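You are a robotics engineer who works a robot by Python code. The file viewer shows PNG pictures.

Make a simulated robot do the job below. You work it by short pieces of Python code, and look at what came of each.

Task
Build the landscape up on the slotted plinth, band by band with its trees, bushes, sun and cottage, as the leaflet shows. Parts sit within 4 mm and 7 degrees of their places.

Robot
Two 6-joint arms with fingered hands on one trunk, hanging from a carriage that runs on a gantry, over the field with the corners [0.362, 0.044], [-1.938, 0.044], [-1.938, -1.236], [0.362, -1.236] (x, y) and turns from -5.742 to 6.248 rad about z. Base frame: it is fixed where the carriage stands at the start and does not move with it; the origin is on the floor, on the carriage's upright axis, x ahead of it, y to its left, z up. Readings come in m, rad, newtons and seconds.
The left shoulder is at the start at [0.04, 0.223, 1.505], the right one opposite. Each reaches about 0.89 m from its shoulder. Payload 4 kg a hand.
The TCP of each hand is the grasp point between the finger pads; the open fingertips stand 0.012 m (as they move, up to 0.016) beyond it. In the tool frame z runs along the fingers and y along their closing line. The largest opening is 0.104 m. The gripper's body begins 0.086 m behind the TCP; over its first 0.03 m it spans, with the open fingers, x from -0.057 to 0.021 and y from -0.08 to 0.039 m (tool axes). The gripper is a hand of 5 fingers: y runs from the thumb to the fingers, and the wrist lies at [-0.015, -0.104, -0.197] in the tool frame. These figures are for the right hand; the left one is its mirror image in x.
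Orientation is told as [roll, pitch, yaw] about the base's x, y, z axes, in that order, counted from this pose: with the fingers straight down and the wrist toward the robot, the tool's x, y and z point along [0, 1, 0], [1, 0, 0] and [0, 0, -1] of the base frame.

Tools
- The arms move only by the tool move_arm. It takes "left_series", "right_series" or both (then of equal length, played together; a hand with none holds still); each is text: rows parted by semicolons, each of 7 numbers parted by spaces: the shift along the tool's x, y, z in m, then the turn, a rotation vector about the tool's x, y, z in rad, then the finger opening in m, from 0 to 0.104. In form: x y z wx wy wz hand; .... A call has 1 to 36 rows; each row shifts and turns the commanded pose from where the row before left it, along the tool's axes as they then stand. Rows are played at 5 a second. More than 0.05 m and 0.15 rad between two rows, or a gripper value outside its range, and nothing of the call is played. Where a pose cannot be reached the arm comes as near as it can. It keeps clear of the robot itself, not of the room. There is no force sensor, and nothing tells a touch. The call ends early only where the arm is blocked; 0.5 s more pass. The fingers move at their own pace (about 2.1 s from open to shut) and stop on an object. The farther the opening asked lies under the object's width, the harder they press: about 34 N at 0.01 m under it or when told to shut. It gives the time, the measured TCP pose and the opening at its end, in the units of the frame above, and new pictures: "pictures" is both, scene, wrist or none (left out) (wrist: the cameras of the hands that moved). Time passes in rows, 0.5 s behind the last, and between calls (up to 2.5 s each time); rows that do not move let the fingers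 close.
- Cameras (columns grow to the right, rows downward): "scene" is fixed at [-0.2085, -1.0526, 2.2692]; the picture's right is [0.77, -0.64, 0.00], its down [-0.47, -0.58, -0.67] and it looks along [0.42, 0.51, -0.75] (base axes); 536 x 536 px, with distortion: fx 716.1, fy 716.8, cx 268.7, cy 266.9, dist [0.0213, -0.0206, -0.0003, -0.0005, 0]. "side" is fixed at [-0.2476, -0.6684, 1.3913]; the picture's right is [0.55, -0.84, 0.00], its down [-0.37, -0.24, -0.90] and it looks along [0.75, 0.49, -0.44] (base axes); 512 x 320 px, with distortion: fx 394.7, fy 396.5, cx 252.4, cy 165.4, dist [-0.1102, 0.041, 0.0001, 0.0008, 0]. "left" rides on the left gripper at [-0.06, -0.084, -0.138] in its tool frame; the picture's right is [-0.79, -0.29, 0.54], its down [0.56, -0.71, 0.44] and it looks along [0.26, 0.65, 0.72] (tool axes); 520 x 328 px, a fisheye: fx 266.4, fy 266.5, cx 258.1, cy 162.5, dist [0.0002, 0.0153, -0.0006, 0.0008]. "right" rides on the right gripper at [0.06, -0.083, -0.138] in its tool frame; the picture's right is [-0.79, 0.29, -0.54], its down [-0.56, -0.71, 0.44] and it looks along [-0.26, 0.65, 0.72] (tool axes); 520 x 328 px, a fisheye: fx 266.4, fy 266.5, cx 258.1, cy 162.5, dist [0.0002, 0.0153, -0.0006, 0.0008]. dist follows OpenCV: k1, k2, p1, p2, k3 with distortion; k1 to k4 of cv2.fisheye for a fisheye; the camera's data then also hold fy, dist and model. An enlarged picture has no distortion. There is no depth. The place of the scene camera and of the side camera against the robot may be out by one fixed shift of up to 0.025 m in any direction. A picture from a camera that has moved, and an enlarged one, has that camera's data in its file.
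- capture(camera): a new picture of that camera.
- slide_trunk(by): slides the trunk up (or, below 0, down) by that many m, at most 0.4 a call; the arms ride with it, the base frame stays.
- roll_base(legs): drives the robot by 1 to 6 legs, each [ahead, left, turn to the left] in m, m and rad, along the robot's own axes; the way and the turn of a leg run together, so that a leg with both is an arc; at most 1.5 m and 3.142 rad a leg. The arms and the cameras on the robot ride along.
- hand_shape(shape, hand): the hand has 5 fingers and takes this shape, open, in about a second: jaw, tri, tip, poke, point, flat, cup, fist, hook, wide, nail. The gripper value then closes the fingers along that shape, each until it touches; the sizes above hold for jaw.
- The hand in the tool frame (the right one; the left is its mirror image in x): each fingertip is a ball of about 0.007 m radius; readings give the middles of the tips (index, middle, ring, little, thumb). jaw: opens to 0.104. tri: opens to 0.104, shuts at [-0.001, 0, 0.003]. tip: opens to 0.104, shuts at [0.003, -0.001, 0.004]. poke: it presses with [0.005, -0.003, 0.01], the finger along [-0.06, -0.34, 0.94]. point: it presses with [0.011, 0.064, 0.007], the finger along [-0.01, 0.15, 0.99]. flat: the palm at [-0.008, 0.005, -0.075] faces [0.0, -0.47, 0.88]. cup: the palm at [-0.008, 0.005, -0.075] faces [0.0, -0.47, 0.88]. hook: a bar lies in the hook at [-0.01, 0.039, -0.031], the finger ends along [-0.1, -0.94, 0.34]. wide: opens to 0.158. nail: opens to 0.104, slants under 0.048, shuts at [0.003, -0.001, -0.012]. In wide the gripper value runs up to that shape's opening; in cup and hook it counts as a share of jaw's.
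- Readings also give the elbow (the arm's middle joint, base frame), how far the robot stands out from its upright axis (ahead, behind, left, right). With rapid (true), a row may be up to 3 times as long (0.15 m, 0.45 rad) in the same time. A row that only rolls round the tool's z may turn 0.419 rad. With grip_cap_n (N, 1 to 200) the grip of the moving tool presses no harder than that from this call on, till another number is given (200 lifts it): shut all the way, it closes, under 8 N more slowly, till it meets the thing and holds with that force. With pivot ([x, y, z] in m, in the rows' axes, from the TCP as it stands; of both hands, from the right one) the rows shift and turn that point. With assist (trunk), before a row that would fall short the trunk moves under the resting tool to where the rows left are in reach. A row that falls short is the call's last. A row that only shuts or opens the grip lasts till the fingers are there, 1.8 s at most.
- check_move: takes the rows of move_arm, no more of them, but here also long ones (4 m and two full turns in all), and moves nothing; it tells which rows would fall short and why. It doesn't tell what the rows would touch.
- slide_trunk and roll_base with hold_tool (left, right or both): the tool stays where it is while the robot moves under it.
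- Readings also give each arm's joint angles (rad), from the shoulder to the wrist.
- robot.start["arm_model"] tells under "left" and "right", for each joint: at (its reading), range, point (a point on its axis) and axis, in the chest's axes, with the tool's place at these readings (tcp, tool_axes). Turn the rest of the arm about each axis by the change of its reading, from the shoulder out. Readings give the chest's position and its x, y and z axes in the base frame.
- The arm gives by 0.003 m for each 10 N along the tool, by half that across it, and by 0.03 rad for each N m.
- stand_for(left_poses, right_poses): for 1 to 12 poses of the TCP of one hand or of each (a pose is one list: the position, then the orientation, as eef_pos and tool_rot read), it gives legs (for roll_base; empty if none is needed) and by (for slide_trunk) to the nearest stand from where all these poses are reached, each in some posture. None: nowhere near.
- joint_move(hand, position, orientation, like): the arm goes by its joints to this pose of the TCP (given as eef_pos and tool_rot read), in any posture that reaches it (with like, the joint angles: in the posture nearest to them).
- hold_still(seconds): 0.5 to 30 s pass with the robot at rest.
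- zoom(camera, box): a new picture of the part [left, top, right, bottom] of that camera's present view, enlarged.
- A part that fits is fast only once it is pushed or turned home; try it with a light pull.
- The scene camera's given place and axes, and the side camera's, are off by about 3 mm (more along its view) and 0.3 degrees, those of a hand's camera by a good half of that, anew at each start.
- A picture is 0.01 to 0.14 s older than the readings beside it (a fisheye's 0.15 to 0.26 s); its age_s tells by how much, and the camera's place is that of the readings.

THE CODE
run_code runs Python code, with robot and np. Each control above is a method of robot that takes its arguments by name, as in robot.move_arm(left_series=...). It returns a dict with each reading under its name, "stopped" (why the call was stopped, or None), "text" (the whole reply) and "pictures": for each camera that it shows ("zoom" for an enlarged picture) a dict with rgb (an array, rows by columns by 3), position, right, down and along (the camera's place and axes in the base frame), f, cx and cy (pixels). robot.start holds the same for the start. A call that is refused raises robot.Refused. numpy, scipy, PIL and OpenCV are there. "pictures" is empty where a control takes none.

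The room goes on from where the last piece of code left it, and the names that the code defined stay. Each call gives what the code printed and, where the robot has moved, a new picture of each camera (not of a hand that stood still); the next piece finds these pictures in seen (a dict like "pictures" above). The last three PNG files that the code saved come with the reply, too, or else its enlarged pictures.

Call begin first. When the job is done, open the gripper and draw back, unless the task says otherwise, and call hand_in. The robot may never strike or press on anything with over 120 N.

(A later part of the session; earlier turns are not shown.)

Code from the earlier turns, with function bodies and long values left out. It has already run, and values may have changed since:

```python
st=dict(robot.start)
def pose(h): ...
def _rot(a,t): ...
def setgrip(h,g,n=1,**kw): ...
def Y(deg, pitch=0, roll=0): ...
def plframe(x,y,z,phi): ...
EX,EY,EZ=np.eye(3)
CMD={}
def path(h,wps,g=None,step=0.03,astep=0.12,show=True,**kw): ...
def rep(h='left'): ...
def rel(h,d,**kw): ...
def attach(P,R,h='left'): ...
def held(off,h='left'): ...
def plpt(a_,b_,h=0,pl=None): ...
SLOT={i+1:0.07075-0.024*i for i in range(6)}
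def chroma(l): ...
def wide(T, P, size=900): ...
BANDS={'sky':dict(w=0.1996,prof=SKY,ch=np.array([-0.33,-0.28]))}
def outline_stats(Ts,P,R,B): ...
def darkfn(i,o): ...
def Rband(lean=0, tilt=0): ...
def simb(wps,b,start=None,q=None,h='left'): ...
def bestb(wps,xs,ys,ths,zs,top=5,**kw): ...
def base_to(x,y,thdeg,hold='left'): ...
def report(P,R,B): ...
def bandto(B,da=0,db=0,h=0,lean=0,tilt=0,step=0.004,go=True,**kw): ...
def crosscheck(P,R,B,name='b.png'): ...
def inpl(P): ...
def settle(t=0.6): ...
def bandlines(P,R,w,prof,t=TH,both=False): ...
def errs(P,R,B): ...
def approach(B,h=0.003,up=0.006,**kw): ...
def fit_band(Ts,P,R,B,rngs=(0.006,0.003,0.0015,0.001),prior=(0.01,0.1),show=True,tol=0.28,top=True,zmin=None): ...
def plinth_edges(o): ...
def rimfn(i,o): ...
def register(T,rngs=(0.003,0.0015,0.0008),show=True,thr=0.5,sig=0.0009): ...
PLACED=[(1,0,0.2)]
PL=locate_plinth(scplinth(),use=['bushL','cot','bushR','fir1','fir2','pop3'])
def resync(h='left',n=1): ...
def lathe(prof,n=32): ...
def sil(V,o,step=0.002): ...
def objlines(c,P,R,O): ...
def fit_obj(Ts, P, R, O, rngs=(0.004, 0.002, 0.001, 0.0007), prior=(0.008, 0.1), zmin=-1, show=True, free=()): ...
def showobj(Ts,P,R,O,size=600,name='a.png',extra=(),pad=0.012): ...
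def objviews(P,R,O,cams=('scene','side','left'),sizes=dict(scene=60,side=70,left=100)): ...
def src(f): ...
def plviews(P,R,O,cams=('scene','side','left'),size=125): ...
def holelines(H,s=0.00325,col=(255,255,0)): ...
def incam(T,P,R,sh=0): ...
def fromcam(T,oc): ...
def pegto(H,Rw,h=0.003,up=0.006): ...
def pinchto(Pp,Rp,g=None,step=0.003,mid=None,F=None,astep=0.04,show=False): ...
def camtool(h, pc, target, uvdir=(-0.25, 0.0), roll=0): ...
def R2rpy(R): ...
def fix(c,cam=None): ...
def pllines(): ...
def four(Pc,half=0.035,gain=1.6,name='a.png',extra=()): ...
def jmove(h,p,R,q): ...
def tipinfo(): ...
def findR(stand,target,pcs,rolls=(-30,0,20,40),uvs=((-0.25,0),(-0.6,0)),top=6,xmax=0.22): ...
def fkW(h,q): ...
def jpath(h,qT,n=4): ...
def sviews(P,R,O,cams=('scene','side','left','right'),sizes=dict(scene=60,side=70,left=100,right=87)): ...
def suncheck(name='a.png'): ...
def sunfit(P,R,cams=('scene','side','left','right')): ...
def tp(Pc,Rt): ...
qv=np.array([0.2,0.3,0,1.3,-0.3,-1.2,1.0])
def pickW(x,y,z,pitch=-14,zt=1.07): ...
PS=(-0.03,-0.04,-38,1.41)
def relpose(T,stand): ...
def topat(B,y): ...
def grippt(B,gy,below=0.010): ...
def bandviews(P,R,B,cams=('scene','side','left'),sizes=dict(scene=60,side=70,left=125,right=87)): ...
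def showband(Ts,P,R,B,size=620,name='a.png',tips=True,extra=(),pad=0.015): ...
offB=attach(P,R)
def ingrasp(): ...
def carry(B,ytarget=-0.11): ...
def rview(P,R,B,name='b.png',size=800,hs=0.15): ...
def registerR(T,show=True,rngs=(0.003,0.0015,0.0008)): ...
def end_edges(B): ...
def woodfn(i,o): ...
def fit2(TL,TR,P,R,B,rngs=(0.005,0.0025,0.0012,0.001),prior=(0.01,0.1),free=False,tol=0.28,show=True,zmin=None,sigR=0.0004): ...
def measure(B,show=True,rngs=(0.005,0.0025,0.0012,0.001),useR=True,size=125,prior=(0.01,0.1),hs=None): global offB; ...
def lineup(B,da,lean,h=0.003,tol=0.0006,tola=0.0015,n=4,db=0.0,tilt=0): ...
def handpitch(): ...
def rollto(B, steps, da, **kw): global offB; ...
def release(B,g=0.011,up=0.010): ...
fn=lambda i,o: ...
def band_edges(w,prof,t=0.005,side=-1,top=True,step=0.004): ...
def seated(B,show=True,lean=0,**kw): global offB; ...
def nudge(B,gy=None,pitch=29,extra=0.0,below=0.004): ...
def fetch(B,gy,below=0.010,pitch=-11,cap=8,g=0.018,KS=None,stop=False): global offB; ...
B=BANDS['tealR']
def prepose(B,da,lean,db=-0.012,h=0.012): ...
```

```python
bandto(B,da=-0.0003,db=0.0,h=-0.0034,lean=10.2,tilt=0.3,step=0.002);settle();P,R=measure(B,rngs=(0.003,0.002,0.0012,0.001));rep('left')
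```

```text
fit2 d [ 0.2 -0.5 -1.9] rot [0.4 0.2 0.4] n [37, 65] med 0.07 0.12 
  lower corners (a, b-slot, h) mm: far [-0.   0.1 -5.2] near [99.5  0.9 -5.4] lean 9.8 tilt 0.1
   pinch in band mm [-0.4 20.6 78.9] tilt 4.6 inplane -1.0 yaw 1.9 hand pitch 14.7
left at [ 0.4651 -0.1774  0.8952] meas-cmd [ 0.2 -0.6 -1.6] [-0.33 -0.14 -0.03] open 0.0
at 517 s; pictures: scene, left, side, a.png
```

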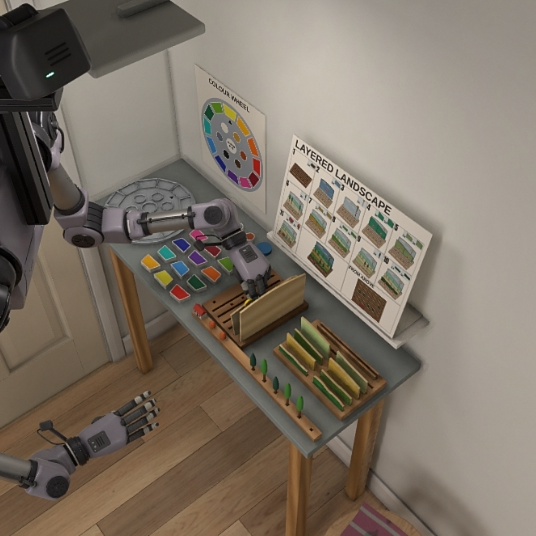

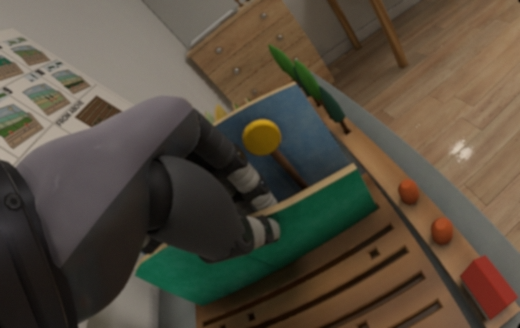

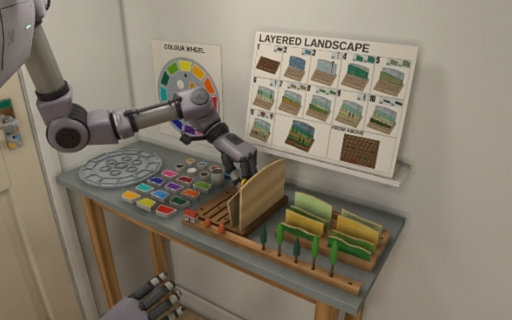

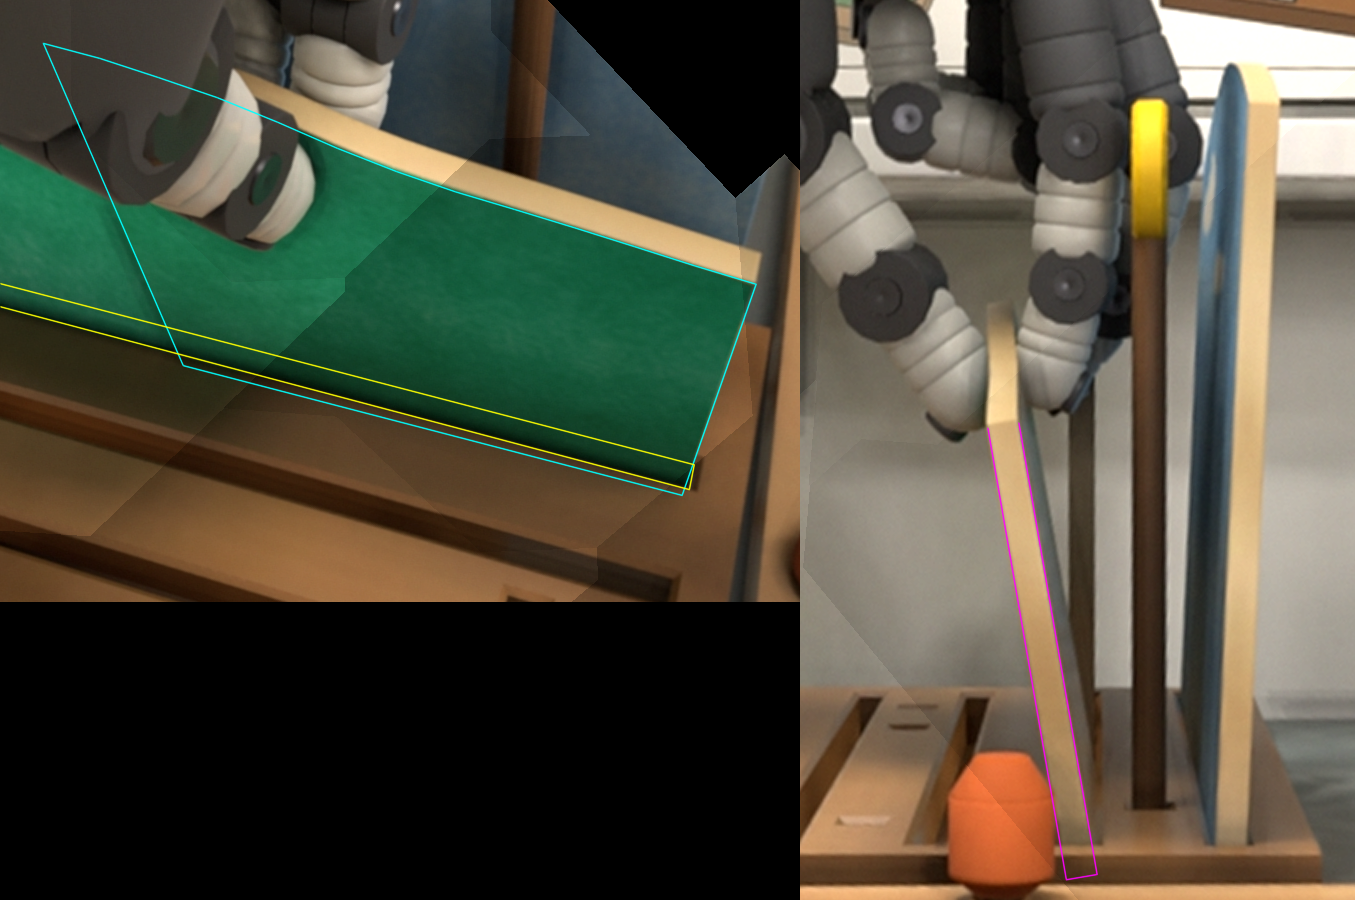

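```python
rollto(B,[(8.5,20,-0.0053),(5.5,26,-0.0068)],0.0,grip_cap_n=4);P,R=measure(B,rngs=(0.004,0.002,0.0012,0.001));e=errs(P,R,B)
if P[2]-PL[2]<-0.004 and abs(e[0])<0.002:
    rollto(B,[(3,28.5,-0.009),(0.8,30,-0.0118)],0.0);P,R=measure(B,rngs=(0.004,0.002,0.0012,0.001));rep('left')
```

```text
fit2 d [ 1.4 -0.1  0.5] rot [-0.5 -0.8  0.7] n [42, 59] med 0.06 0.12 
  lower corners (a, b-slot, h) mm: far [-0.9 -0.5 -5.6] near [98.6  0.7 -7. ] lean 6.0 tilt 0.8
   pinch in band mm [ 0.3 20.4 78. ] tilt 20.0 inplane -1.3 yaw 2.7 hand pitch 26.0
fit2 d [0.4 0.  0.5] rot [-0.8 -0.4  1. ] n [45, 58] med 0.06 0.11 
  lower corners (a, b-slot, h) mm: far [  0.1  -0.9 -10.9] near [ 99.6   0.8 -11.7] lean 1.6 tilt 0.4
   pinch in band mm [ 1.8 20.7 77.3] tilt 28.4 inplane -1.4 yaw 3.8 hand pitch 29.8
left at [ 0.4651 -0.1862  0.8901] meas-cmd [ 0.9  2.4 -0.1] [ 0.21  0.15 -0.07] open 0.0009
at 521 s; pictures: scene, left, side, a.png
```

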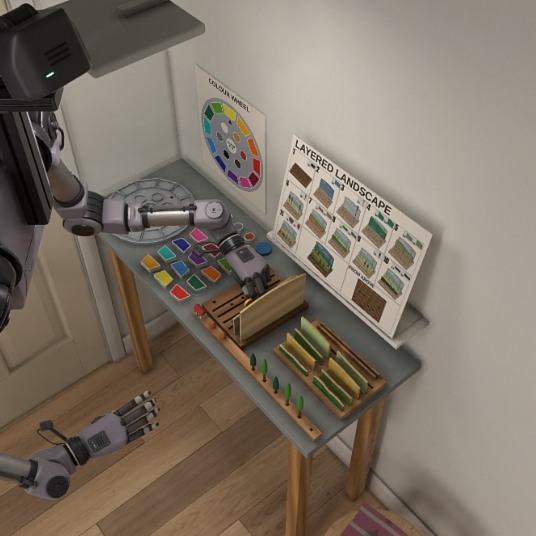

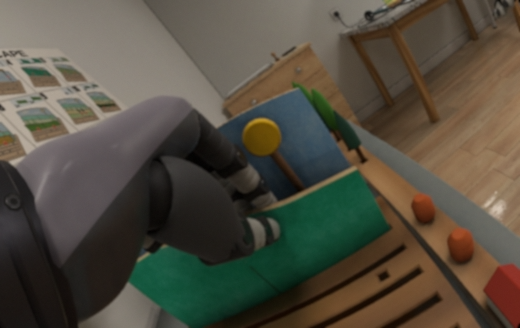

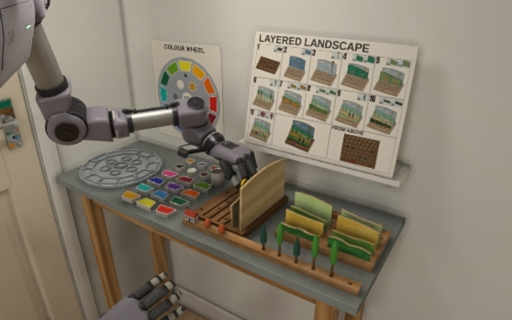

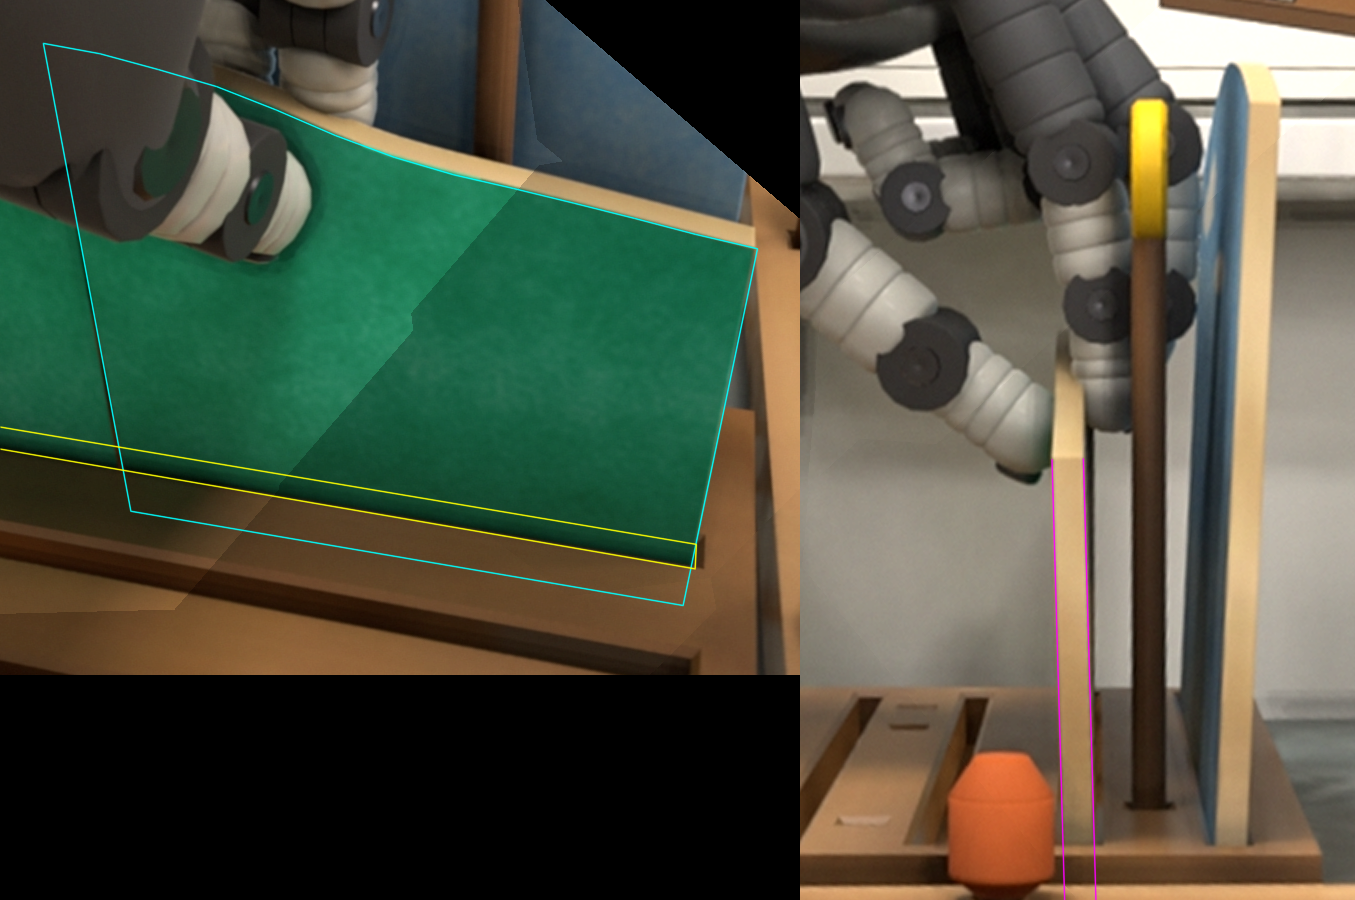

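```python
def release(B,g=0.011,up=0.017):
    O_,A_,B_=plframe(*PL);setgrip('left',g,n=3)
    p,Rt=CMD['left'];path('left',[(p+[0,0,up],None,None,0.003),(p+[0,0,up+0.006]-B_*0.005,None,None,0.004),(p+[0,0,up+0.035]-B_*0.03,None,None,0.012)],show=False);settle();resync()
    if not any(k==B['slot'] and abs(a-B['a'])<0.01 for k,a,w in PLACED): PLACED.append((B['slot'],B['a'],0.1))
release(B);P,R=seated(B,lean=1)
```

```text
fit2 d [-0.  -0.7 -0.4] rot [-2.1 -0.3  0.4] n [52, 58] med 0.07 0.18 
  lower corners (a, b-slot, h) mm: far [  0.4   0.3 -12.1] near [ 99.9   1.  -12.7] lean 3.1 tilt 0.3
   pinch in band mm [-24.7  20.5 130.8] tilt 26.9 inplane -1.4 yaw 3.3 hand pitch 30.0
at 527 s; pictures: scene, left, side, a.png
```

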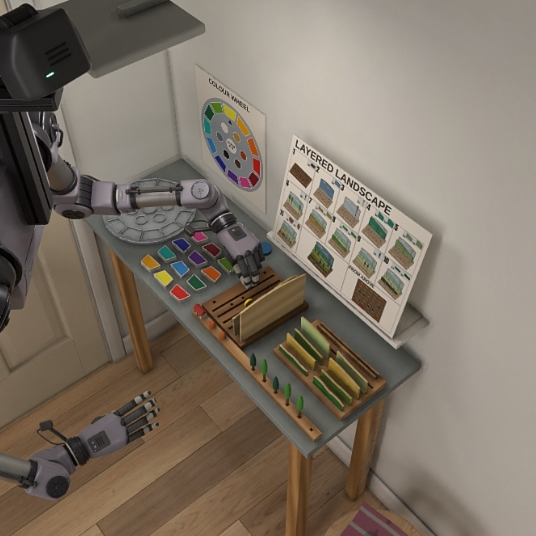

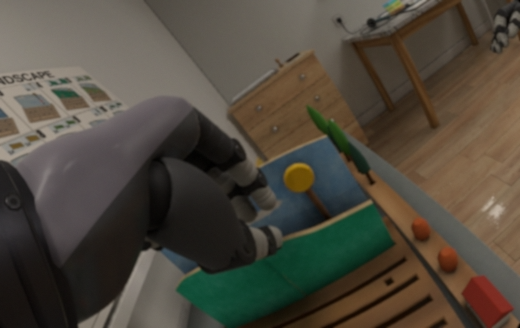

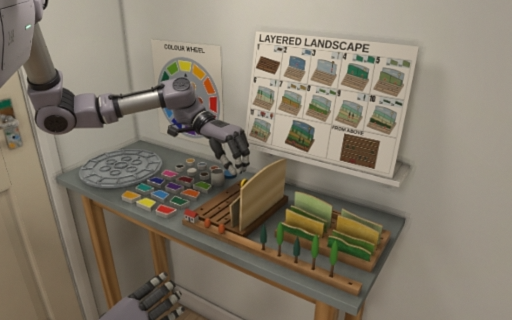

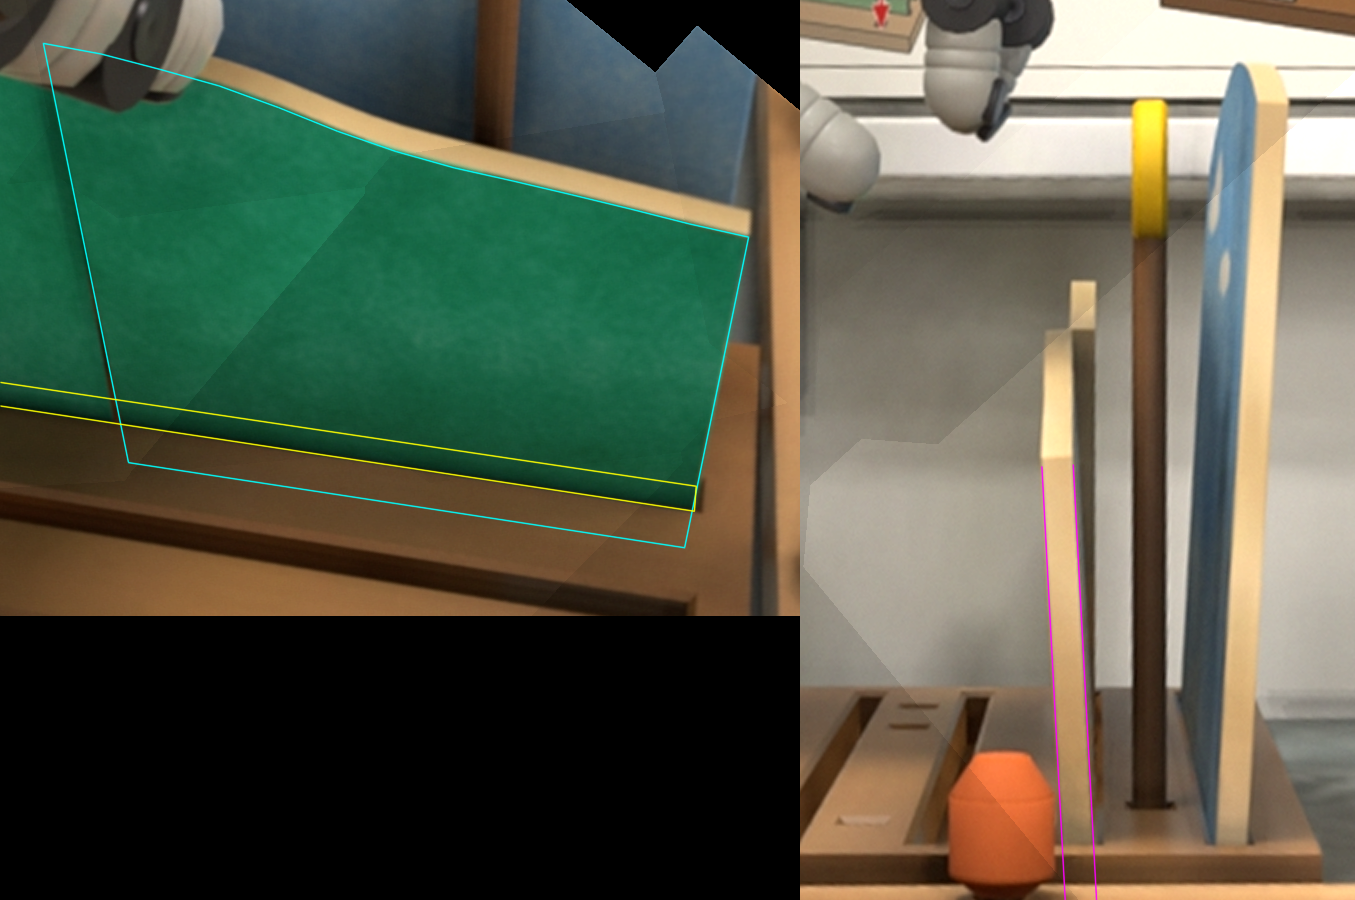

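```python
nudge(B,gy=0.02);P,R=seated(B,lean=0.3)
```

```text
fit2 d [ 0.  -0.   0.1] rot [ 0.1 -0.2  0.7] n [51, 56] med 0.12 0.09 
  lower corners (a, b-slot, h) mm: far [  0.4  -0.6 -11.7] near [ 99.9   0.6 -12. ] lean 0.2 tilt 0.2
   pinch in band mm [-38.6  20.5 121. ] tilt 28.8 inplane -0.2 yaw 0.7 hand pitch 29.2
at 533 s; pictures: scene, left, side, a.png
```

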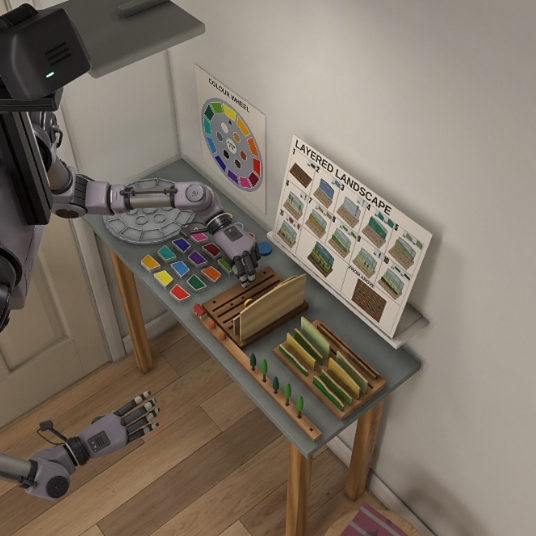

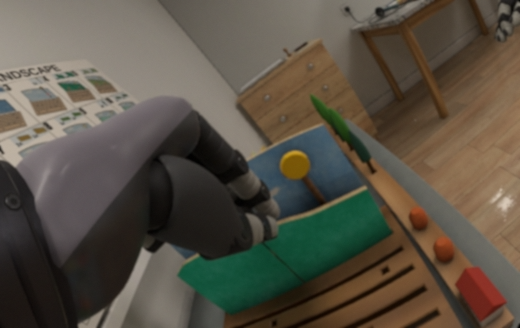

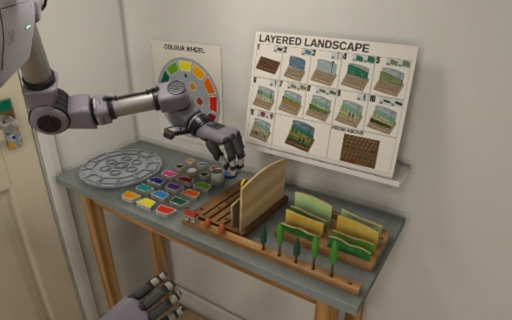

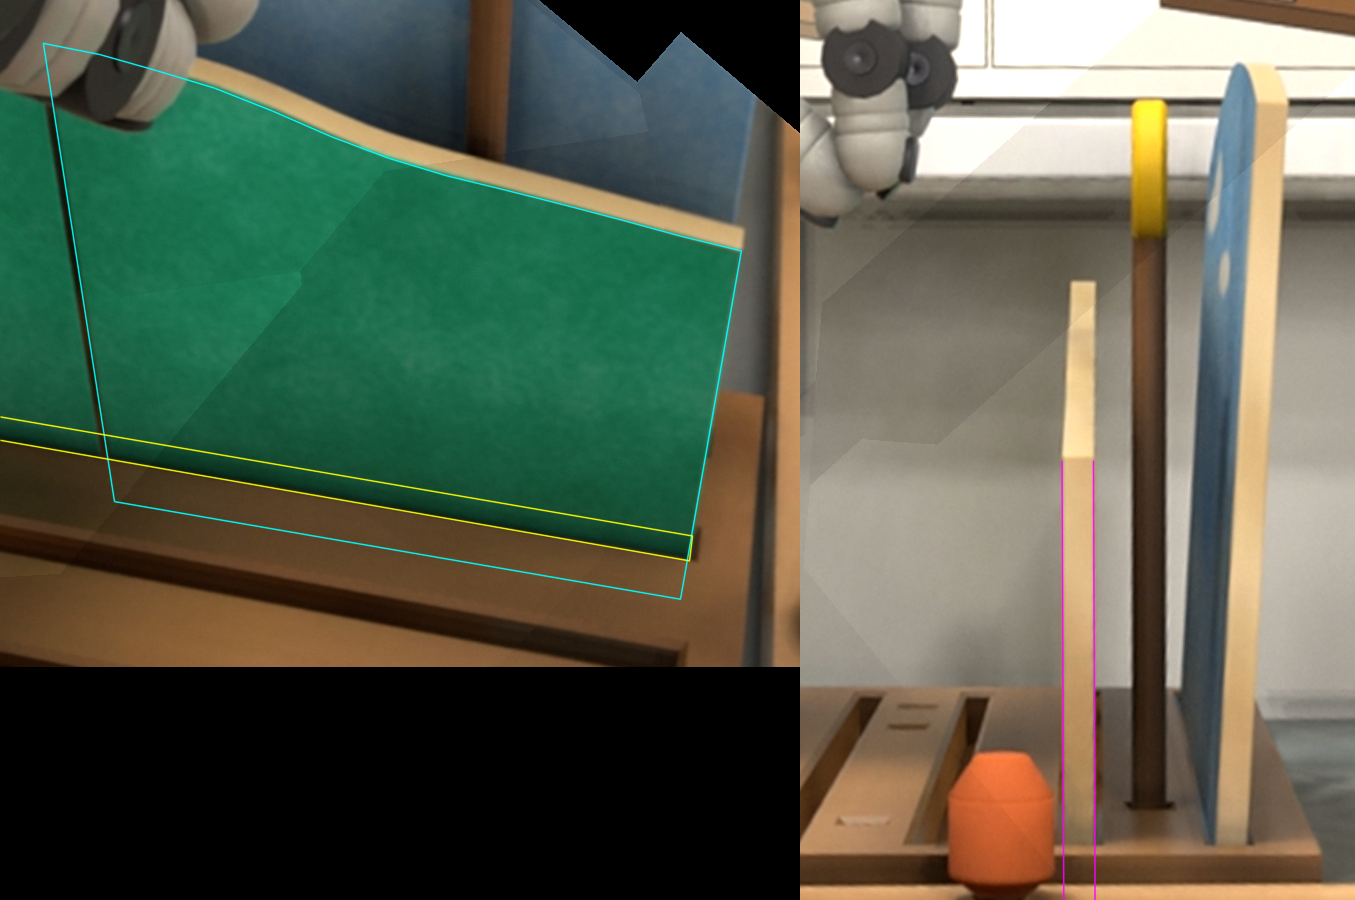

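```python
B=BANDS['paleL'];P,R=fetch(B,-0.014)
```

```text
0.87 [0.087 0.587 0.    0.186] (-0.22, np.float64(-0.2399), -47, 1.41)
base [ -0.22   -0.04  -46.876   1.411] left [0.4887, -0.1257, 1.0034] [0.0, -0.214, -1.608]
base [ -0.217  -0.242 -47.196   1.412] left [0.4906, -0.3313, 1.0033] [-0.001, -0.212, -1.614]
err over band [ 0.7 -1.6 -0.3]
band fit d [-2.3 -0.  -0.9] rot [-1.8  4.7  2.6] n [44, 72, 50] of 87 inl 104 med 0.31
pinch in band mm [ -1.9 -16.   73. ] tilt 11.2 inplane 1.7 yaw 2.7 [[-0.0063, 0.0064, 0.0045], [0.01, 0.0055, 0.0038], [0.0274, -0.0047, -0.0648], [0.0429, -0.0081, -0.0701], [-0.0005, -0.0088, 0.0017]]
at 552 s; pictures: scene, right, left, side, a.png
```

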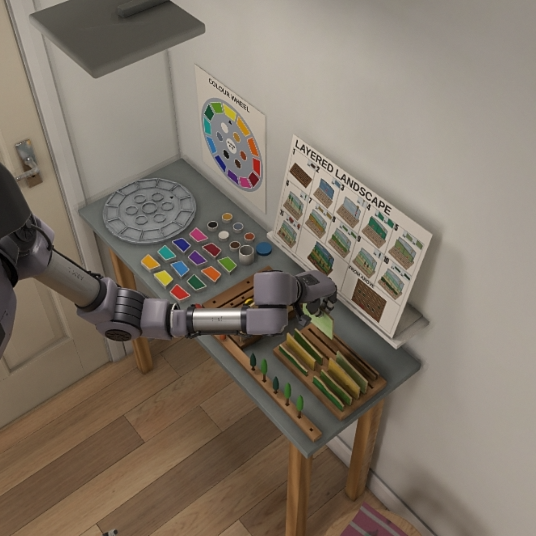

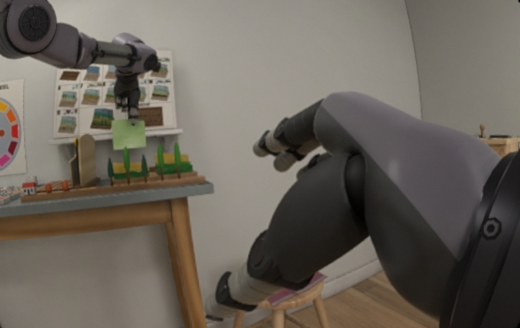

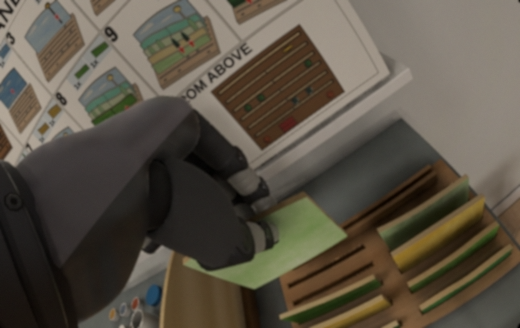

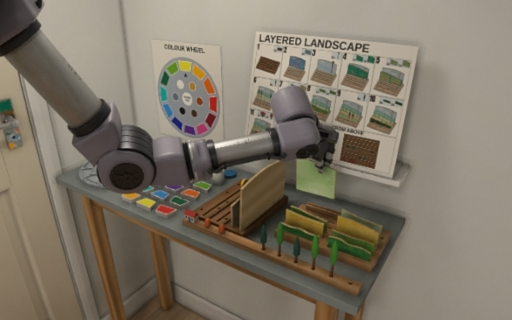

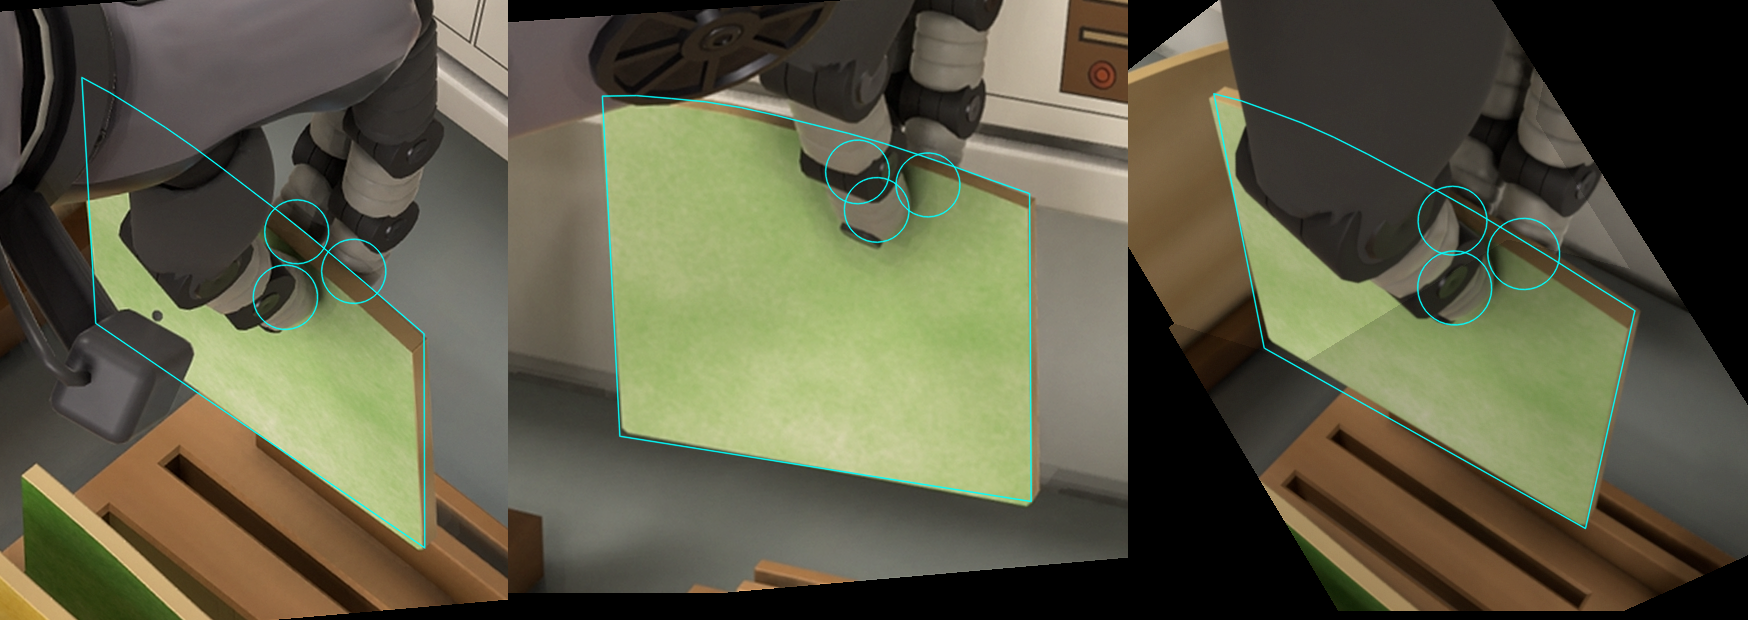

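```python
for n in('paleL','paleR'): BANDS[n]['tol']=0.11;BANDS[n]['chtol']=0.22
for n in('yelL','yelR'): BANDS[n]['tol']=0.2;BANDS[n]['chtol']=0.33
_fit_band0=fit_band;_fit20=fit2
def fit_band(Ts,P,R,B,**kw): kw.setdefault('tol',B.get('tol',0.28));return _fit_band0(Ts,P,R,B,**kw)
def fit2(TL,TR,P,R,B,**kw): kw.setdefault('tol',B.get('tol',0.28));return _fit20(TL,TR,P,R,B,**kw)
Ts=bandviews(P,R,B);P,R=fit_band(Ts,P,R,B);offB=attach(P,R);print(ingrasp(),B['ref']);showband(Ts,P,R,B)
```

```text
band fit d [ 0.1 -0.7 -0.4] rot [ 0.6 -2.7 -1.2] n [52, 74, 53] of 87 inl 137 med 0.16
pinch in band mm [  1.9 -14.6  73.5] tilt 8.5 inplane 1.1 yaw 1.5 [-0.0817  0.3769]
at 552 s; pictures: a.png
```

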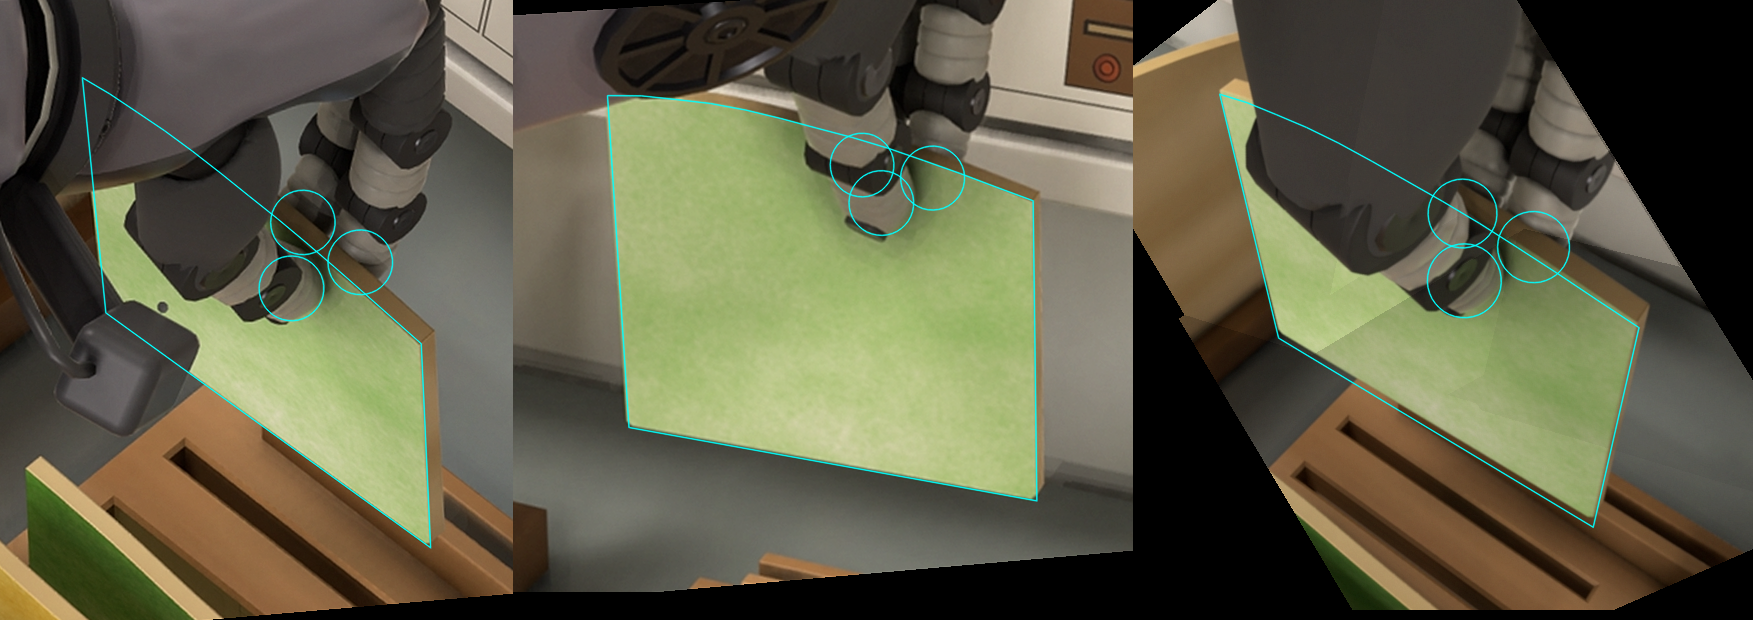

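```python
carry(B);rel('right',[0,0.02,0.02]);print(np.round(st['right_joint angles'],2));P,R=prepose(B,0.006,8.5)
```

```text
left at [ 0.4676 -0.3212  1.0484] meas-cmd [-0.4 -0.1  0.6] [0.16 0.45 0.13] open 0.0019
base [ -0.218  -0.033 -47.196   1.412] left [0.4652, -0.1106, 1.0474] [-0.005, -0.174, -1.605]
base [ -0.029  -0.038 -37.888   1.411] left [0.4677, -0.1084, 1.0079] [-0.006, -0.176, -1.604]
right at [ 0.0817 -0.1922  0.8706] meas-cmd [ 1.1 -0.2 -1.3] [-0.07  0.06 -0.07] open 0.104
[-0.75  0.08  0.    1.66  2.36 -0.88 -1.83]
fit2 d [-1.8 -3.8 -1.6] rot [-3.2  1.   0.7] n [71, 73] med 0.06 0.08 
  lower corners (a, b-slot, h) mm: far [-92.2  -8.7   9.7] near [ 7.2 -7.6 11.2] lean 11.7 tilt -0.9
   pinch in band mm [  2.3 -13.9  75.5] tilt 5.3 inplane 1.8 yaw 2.3 hand pitch 17.1
at 568 s; pictures: scene, right, left, side, a.png
```

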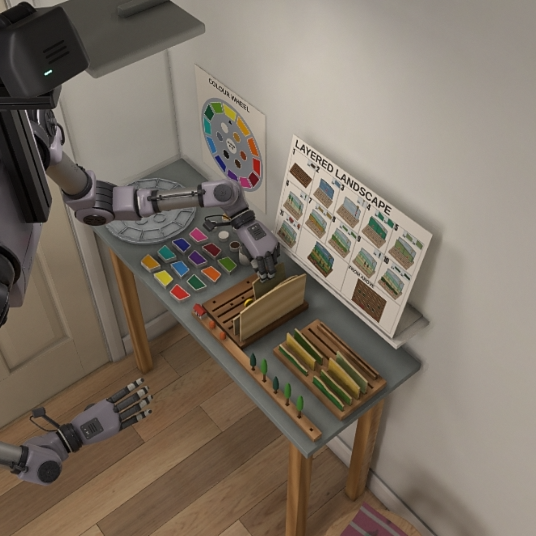

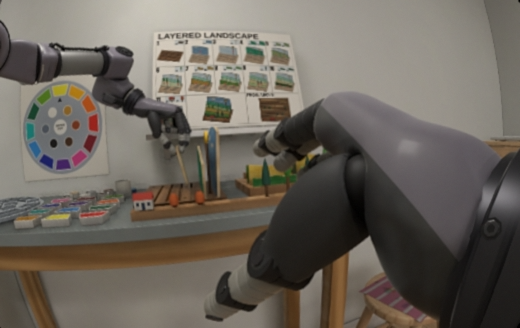

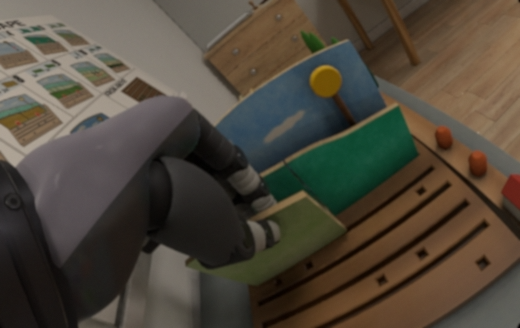

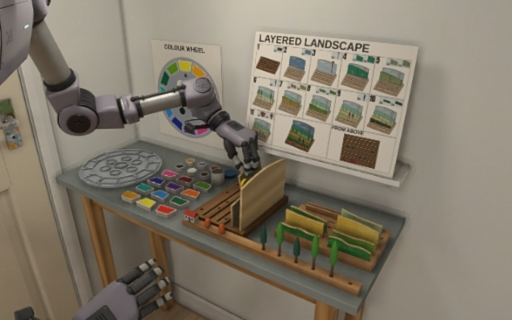

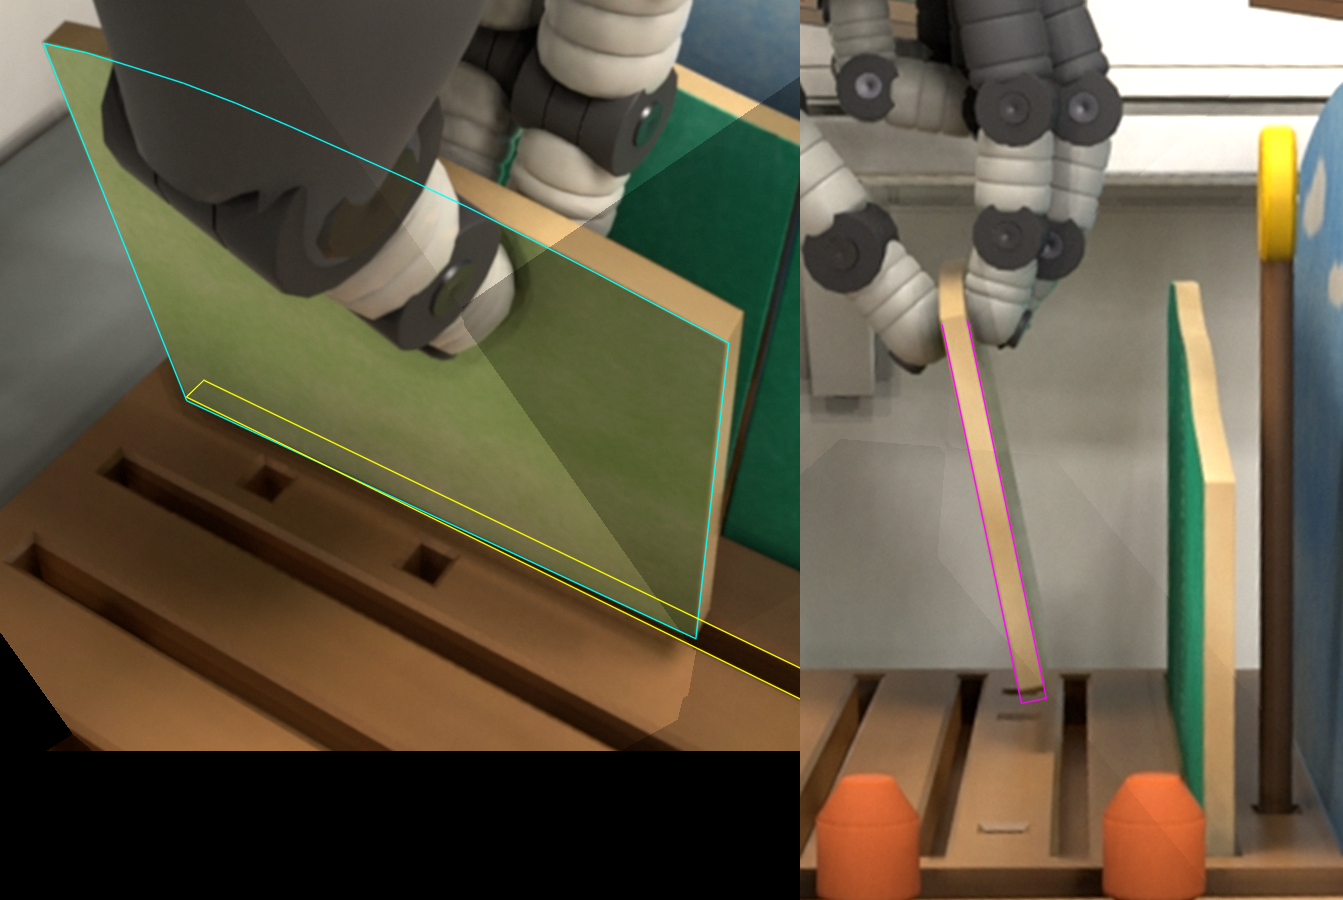

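```python
def corners(P,R,B):
    O_,A_,B_=plframe(*PL);M=np.c_[A_,B_,EZ];w=B['w'];Lc=(P+R[:,1]*w/2-O_)@M;Rc=(P-R[:,1]*w/2-O_)@M;Lc[1]-=SLOT[B['slot']];Rc[1]-=SLOT[B['slot']];return Lc*1000,Rc*1000
MR=(0.004,0.002,0.0012,0.001)
def enter(B,lean,da,tola=0.0015):
    approach(B,h=0.004,da=da+0.002,lean=lean);measure(B,rngs=MR,show=False)
    P,R=lineup(B,da,lean,tola=tola,n=5);e=errs(P,R,B);assert max(abs(e[1]),abs(e[2]))<0.001 and abs(e[0]-da)<tola*1.4,'not lined up'
    bandto(B,da=da,h=-0.0035,lean=lean-0.3,tilt=0.2 if B['a']>0 else 0,step=0.002);settle();P,R=measure(B,rngs=MR);Lc,Rc=corners(P,R,B)
    assert max(Lc[2],Rc[2])<-1.6 and max(abs(Lc[1]),abs(Rc[1]))<1.8,'not in the slot';return P,R
def standup(B,lean,da,th=31,cap=4,last=2.2):
    t0=handpitch();rollto(B,[(lean-1.2,t0+(th-t0)*0.35,-0.0052),(5.3,t0+(th-t0)*0.7,-0.0068)],da,grip_cap_n=cap);P,R=measure(B,rngs=MR);Lc,Rc=corners(P,R,B)
    assert max(Lc[2],Rc[2])<-3.5,'too shallow'
    rollto(B,[(3.2,th-1,-0.0095),(last,th,-0.0118)],da);return measure(B,rngs=MR)
def toend(B,P,R,target=-100.6):
    O_,A_,B_=plframe(*PL)
    for i in range(3):
        Lc,Rc=corners(P,R,B);d=Lc[0]-target
        if d<0.5: break
        rel('left',-A_*(d+0.4)/1000,step=0.002,show=False);settle();P,R=measure(B,rngs=MR)
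    return P,R
P,R=enter(B,8.5,0.003);P,R=standup(B,8.5,0.003);P,R=toend(B,P,R)
```

```text
fit2 d [0.3 0.  0.1] rot [-0.1  0.2  0.3] n [70, 70] med 0.08 0.07 
  lower corners (a, b-slot, h) mm: far [-95.2  -0.3   3.9] near [4.3 0.2 4.3] lean 8.6 tilt -0.2
   pinch in band mm [  2.3 -14.4  75.3] tilt 5.2 inplane 2.0 yaw 2.7 hand pitch 13.7
fit2 d [0.2 1.  0.6] rot [ 0.8 -1.4  0.7] n [70, 70] med 0.09 0.07 
  lower corners (a, b-slot, h) mm: far [-97.1  -1.6   4.8] near [ 2.3 -0.4  2.4] lean 7.6 tilt 1.4
   pinch in band mm [  1.9 -12.7  75. ] tilt 6.2 inplane 0.5 yaw 3.1 hand pitch 13.6
fit2 d [ 0.3 -0.1  0.5] rot [ 0.1 -0.2  0.2] n [70, 70] med 0.08 0.05 
  lower corners (a, b-slot, h) mm: far [-97.2  -0.    3.6] near [2.3 0.3 3.3] lean 8.4 tilt 0.2
   pinch in band mm [  1.6 -12.8  74.6] tilt 6.3 inplane 0.3 yaw 3.3 hand pitch 14.7
fit2 d [-0.  -0.4 -0.4] rot [-1.   1.6  0.1] n [45, 67] med 0.07 0.06 
  lower corners (a, b-slot, h) mm: far [-96.9   0.3  -5.3] near [ 2.5  0.5 -2.6] lean 9.2 tilt -1.5
   pinch in band mm [  2.5 -14.7  74.7] tilt 5.2 inplane 1.8 yaw 3.6 hand pitch 14.7
fit2 d [-0.6 -0.5  0.3] rot [-0.5  0.4  0.5] n [45, 65] med 0.07 0.04 
  lower corners (a, b-slot, h) mm: far [-96.3   0.   -6.8] near [ 3.1  0.9 -6.2] lean 5.8 tilt -0.4
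   pinch in band mm [  2.5 -14.6  75. ] tilt 20.1 inplane 3.0 yaw 3.6 hand pitch 26.1
fit2 d [-0.6 -0.4 -0.2] rot [-0.3  0.3  0.4] n [43, 60] med 0.07 0.07 
  lower corners (a, b-slot, h) mm: far [-96.4   0.  -12.2] near [  3.1   0.8 -11.8] lean 2.5 tilt -0.3
   pinch in band mm [  2.3 -14.4  75.5] tilt 28.5 inplane 3.7 yaw 3.6 hand pitch 30.9
fit2 d [ 1.2 -4.5 -0. ] rot [-2.7 -1.8  3.3] n [41, 21] med 0.07 0.25 
  lower corners (a, b-slot, h) mm: far [-102.2    1.6  -10.7] near [ -3.    8.1 -13.3] lean 5.0 tilt 1.5
   pinch in band mm [  0.5 -13.   76.2] tilt 26.1 inplane 1.5 yaw 6.9 hand pitch 31.1
at 582 s; pictures: scene, left, side, a.png
```

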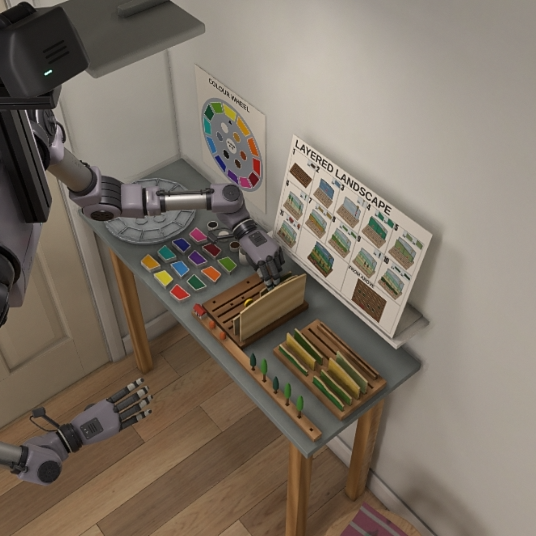

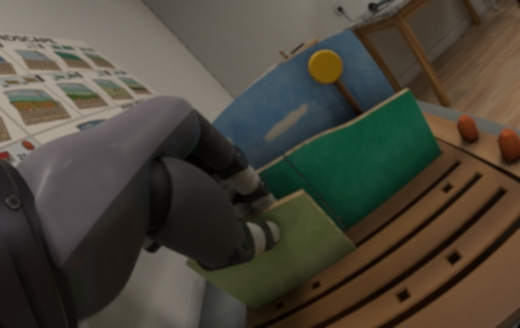

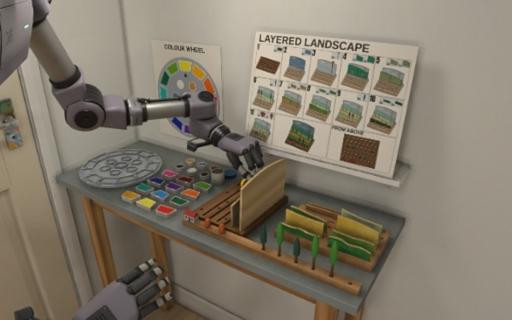

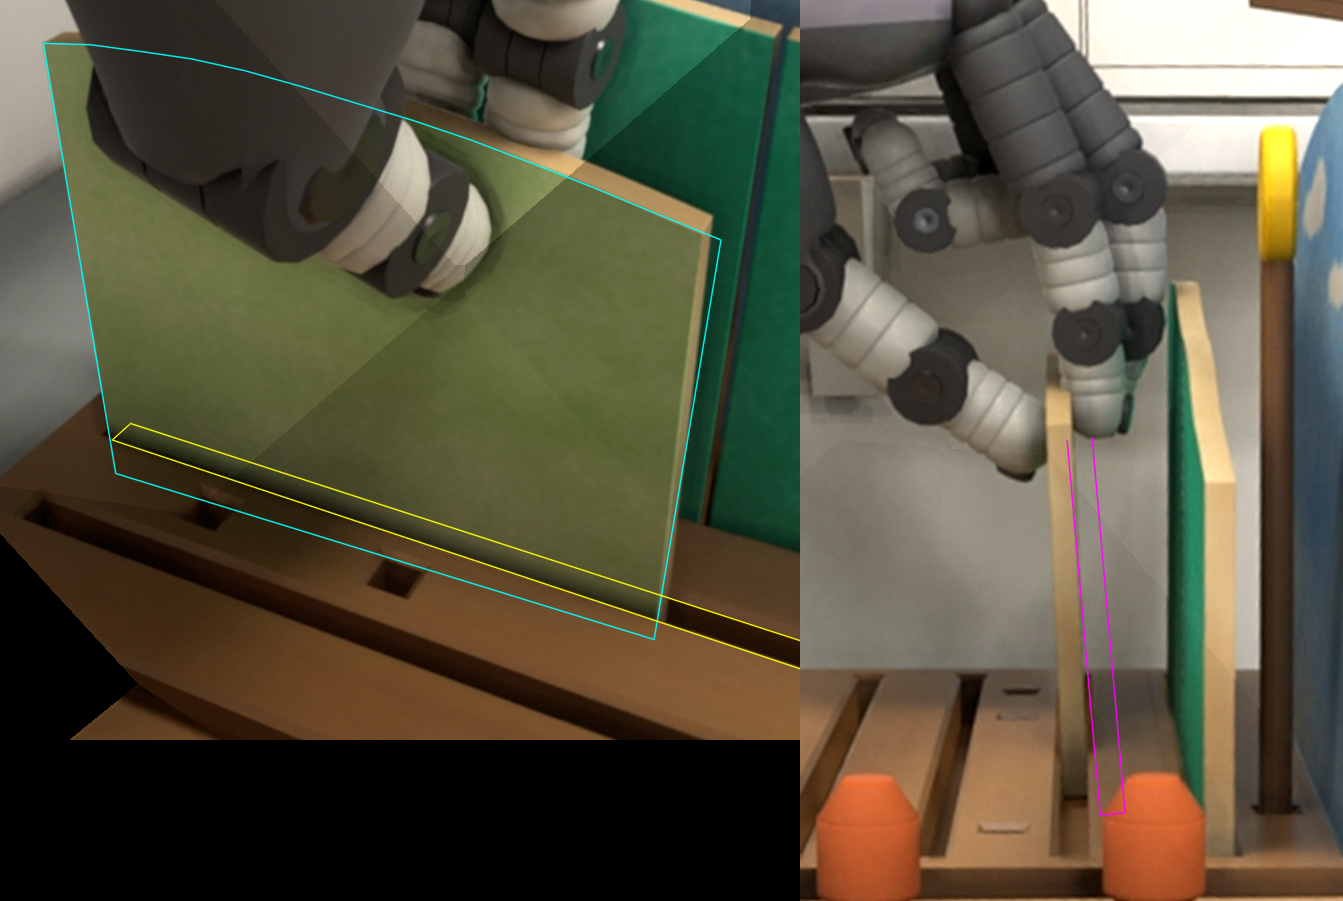

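```python
def seated(B,show=True,lean=0,**kw):
    global offB
    offB=attach(plpt(B['a']+B.get('da',0),SLOT[B['slot']]+0.0003,-0.012),Rband(lean));return measure(B,rngs=(0.0025,0.002,0.0012,0.001),show=show,prior=(0.001,0.03),**kw)
MR=(0.0028,0.002,0.0012,0.001)
B['da']=-0.0007;P,R=seated(B,lean=2.5,show=False);Lc,Rc=corners(P,R,B)
if Lc[0]<-100 and max(Lc[2],Rc[2])<-10:
    release(B,g=0.009);P,R=seated(B,lean=2,show=False);nudge(B);P,R=seated(B,lean=0.3)
```

```text
fit2 d [-0.9  0.5  0.6] rot [-0.3  0.   1.2] n [44, 60] med 0.08 0.06 
  lower corners (a, b-slot, h) mm: far [-99.7  -1.2 -11.5] near [ -0.2   0.9 -11.4] lean 2.8 tilt -0.0
   pinch in band mm [  3.1 -12.8  74.9] tilt 28.2 inplane 3.4 yaw 4.4 hand pitch 31.1
at 582 s; pictures: 1585_zoom.png, 1586_zoom.png, 1587_zoom.png
```

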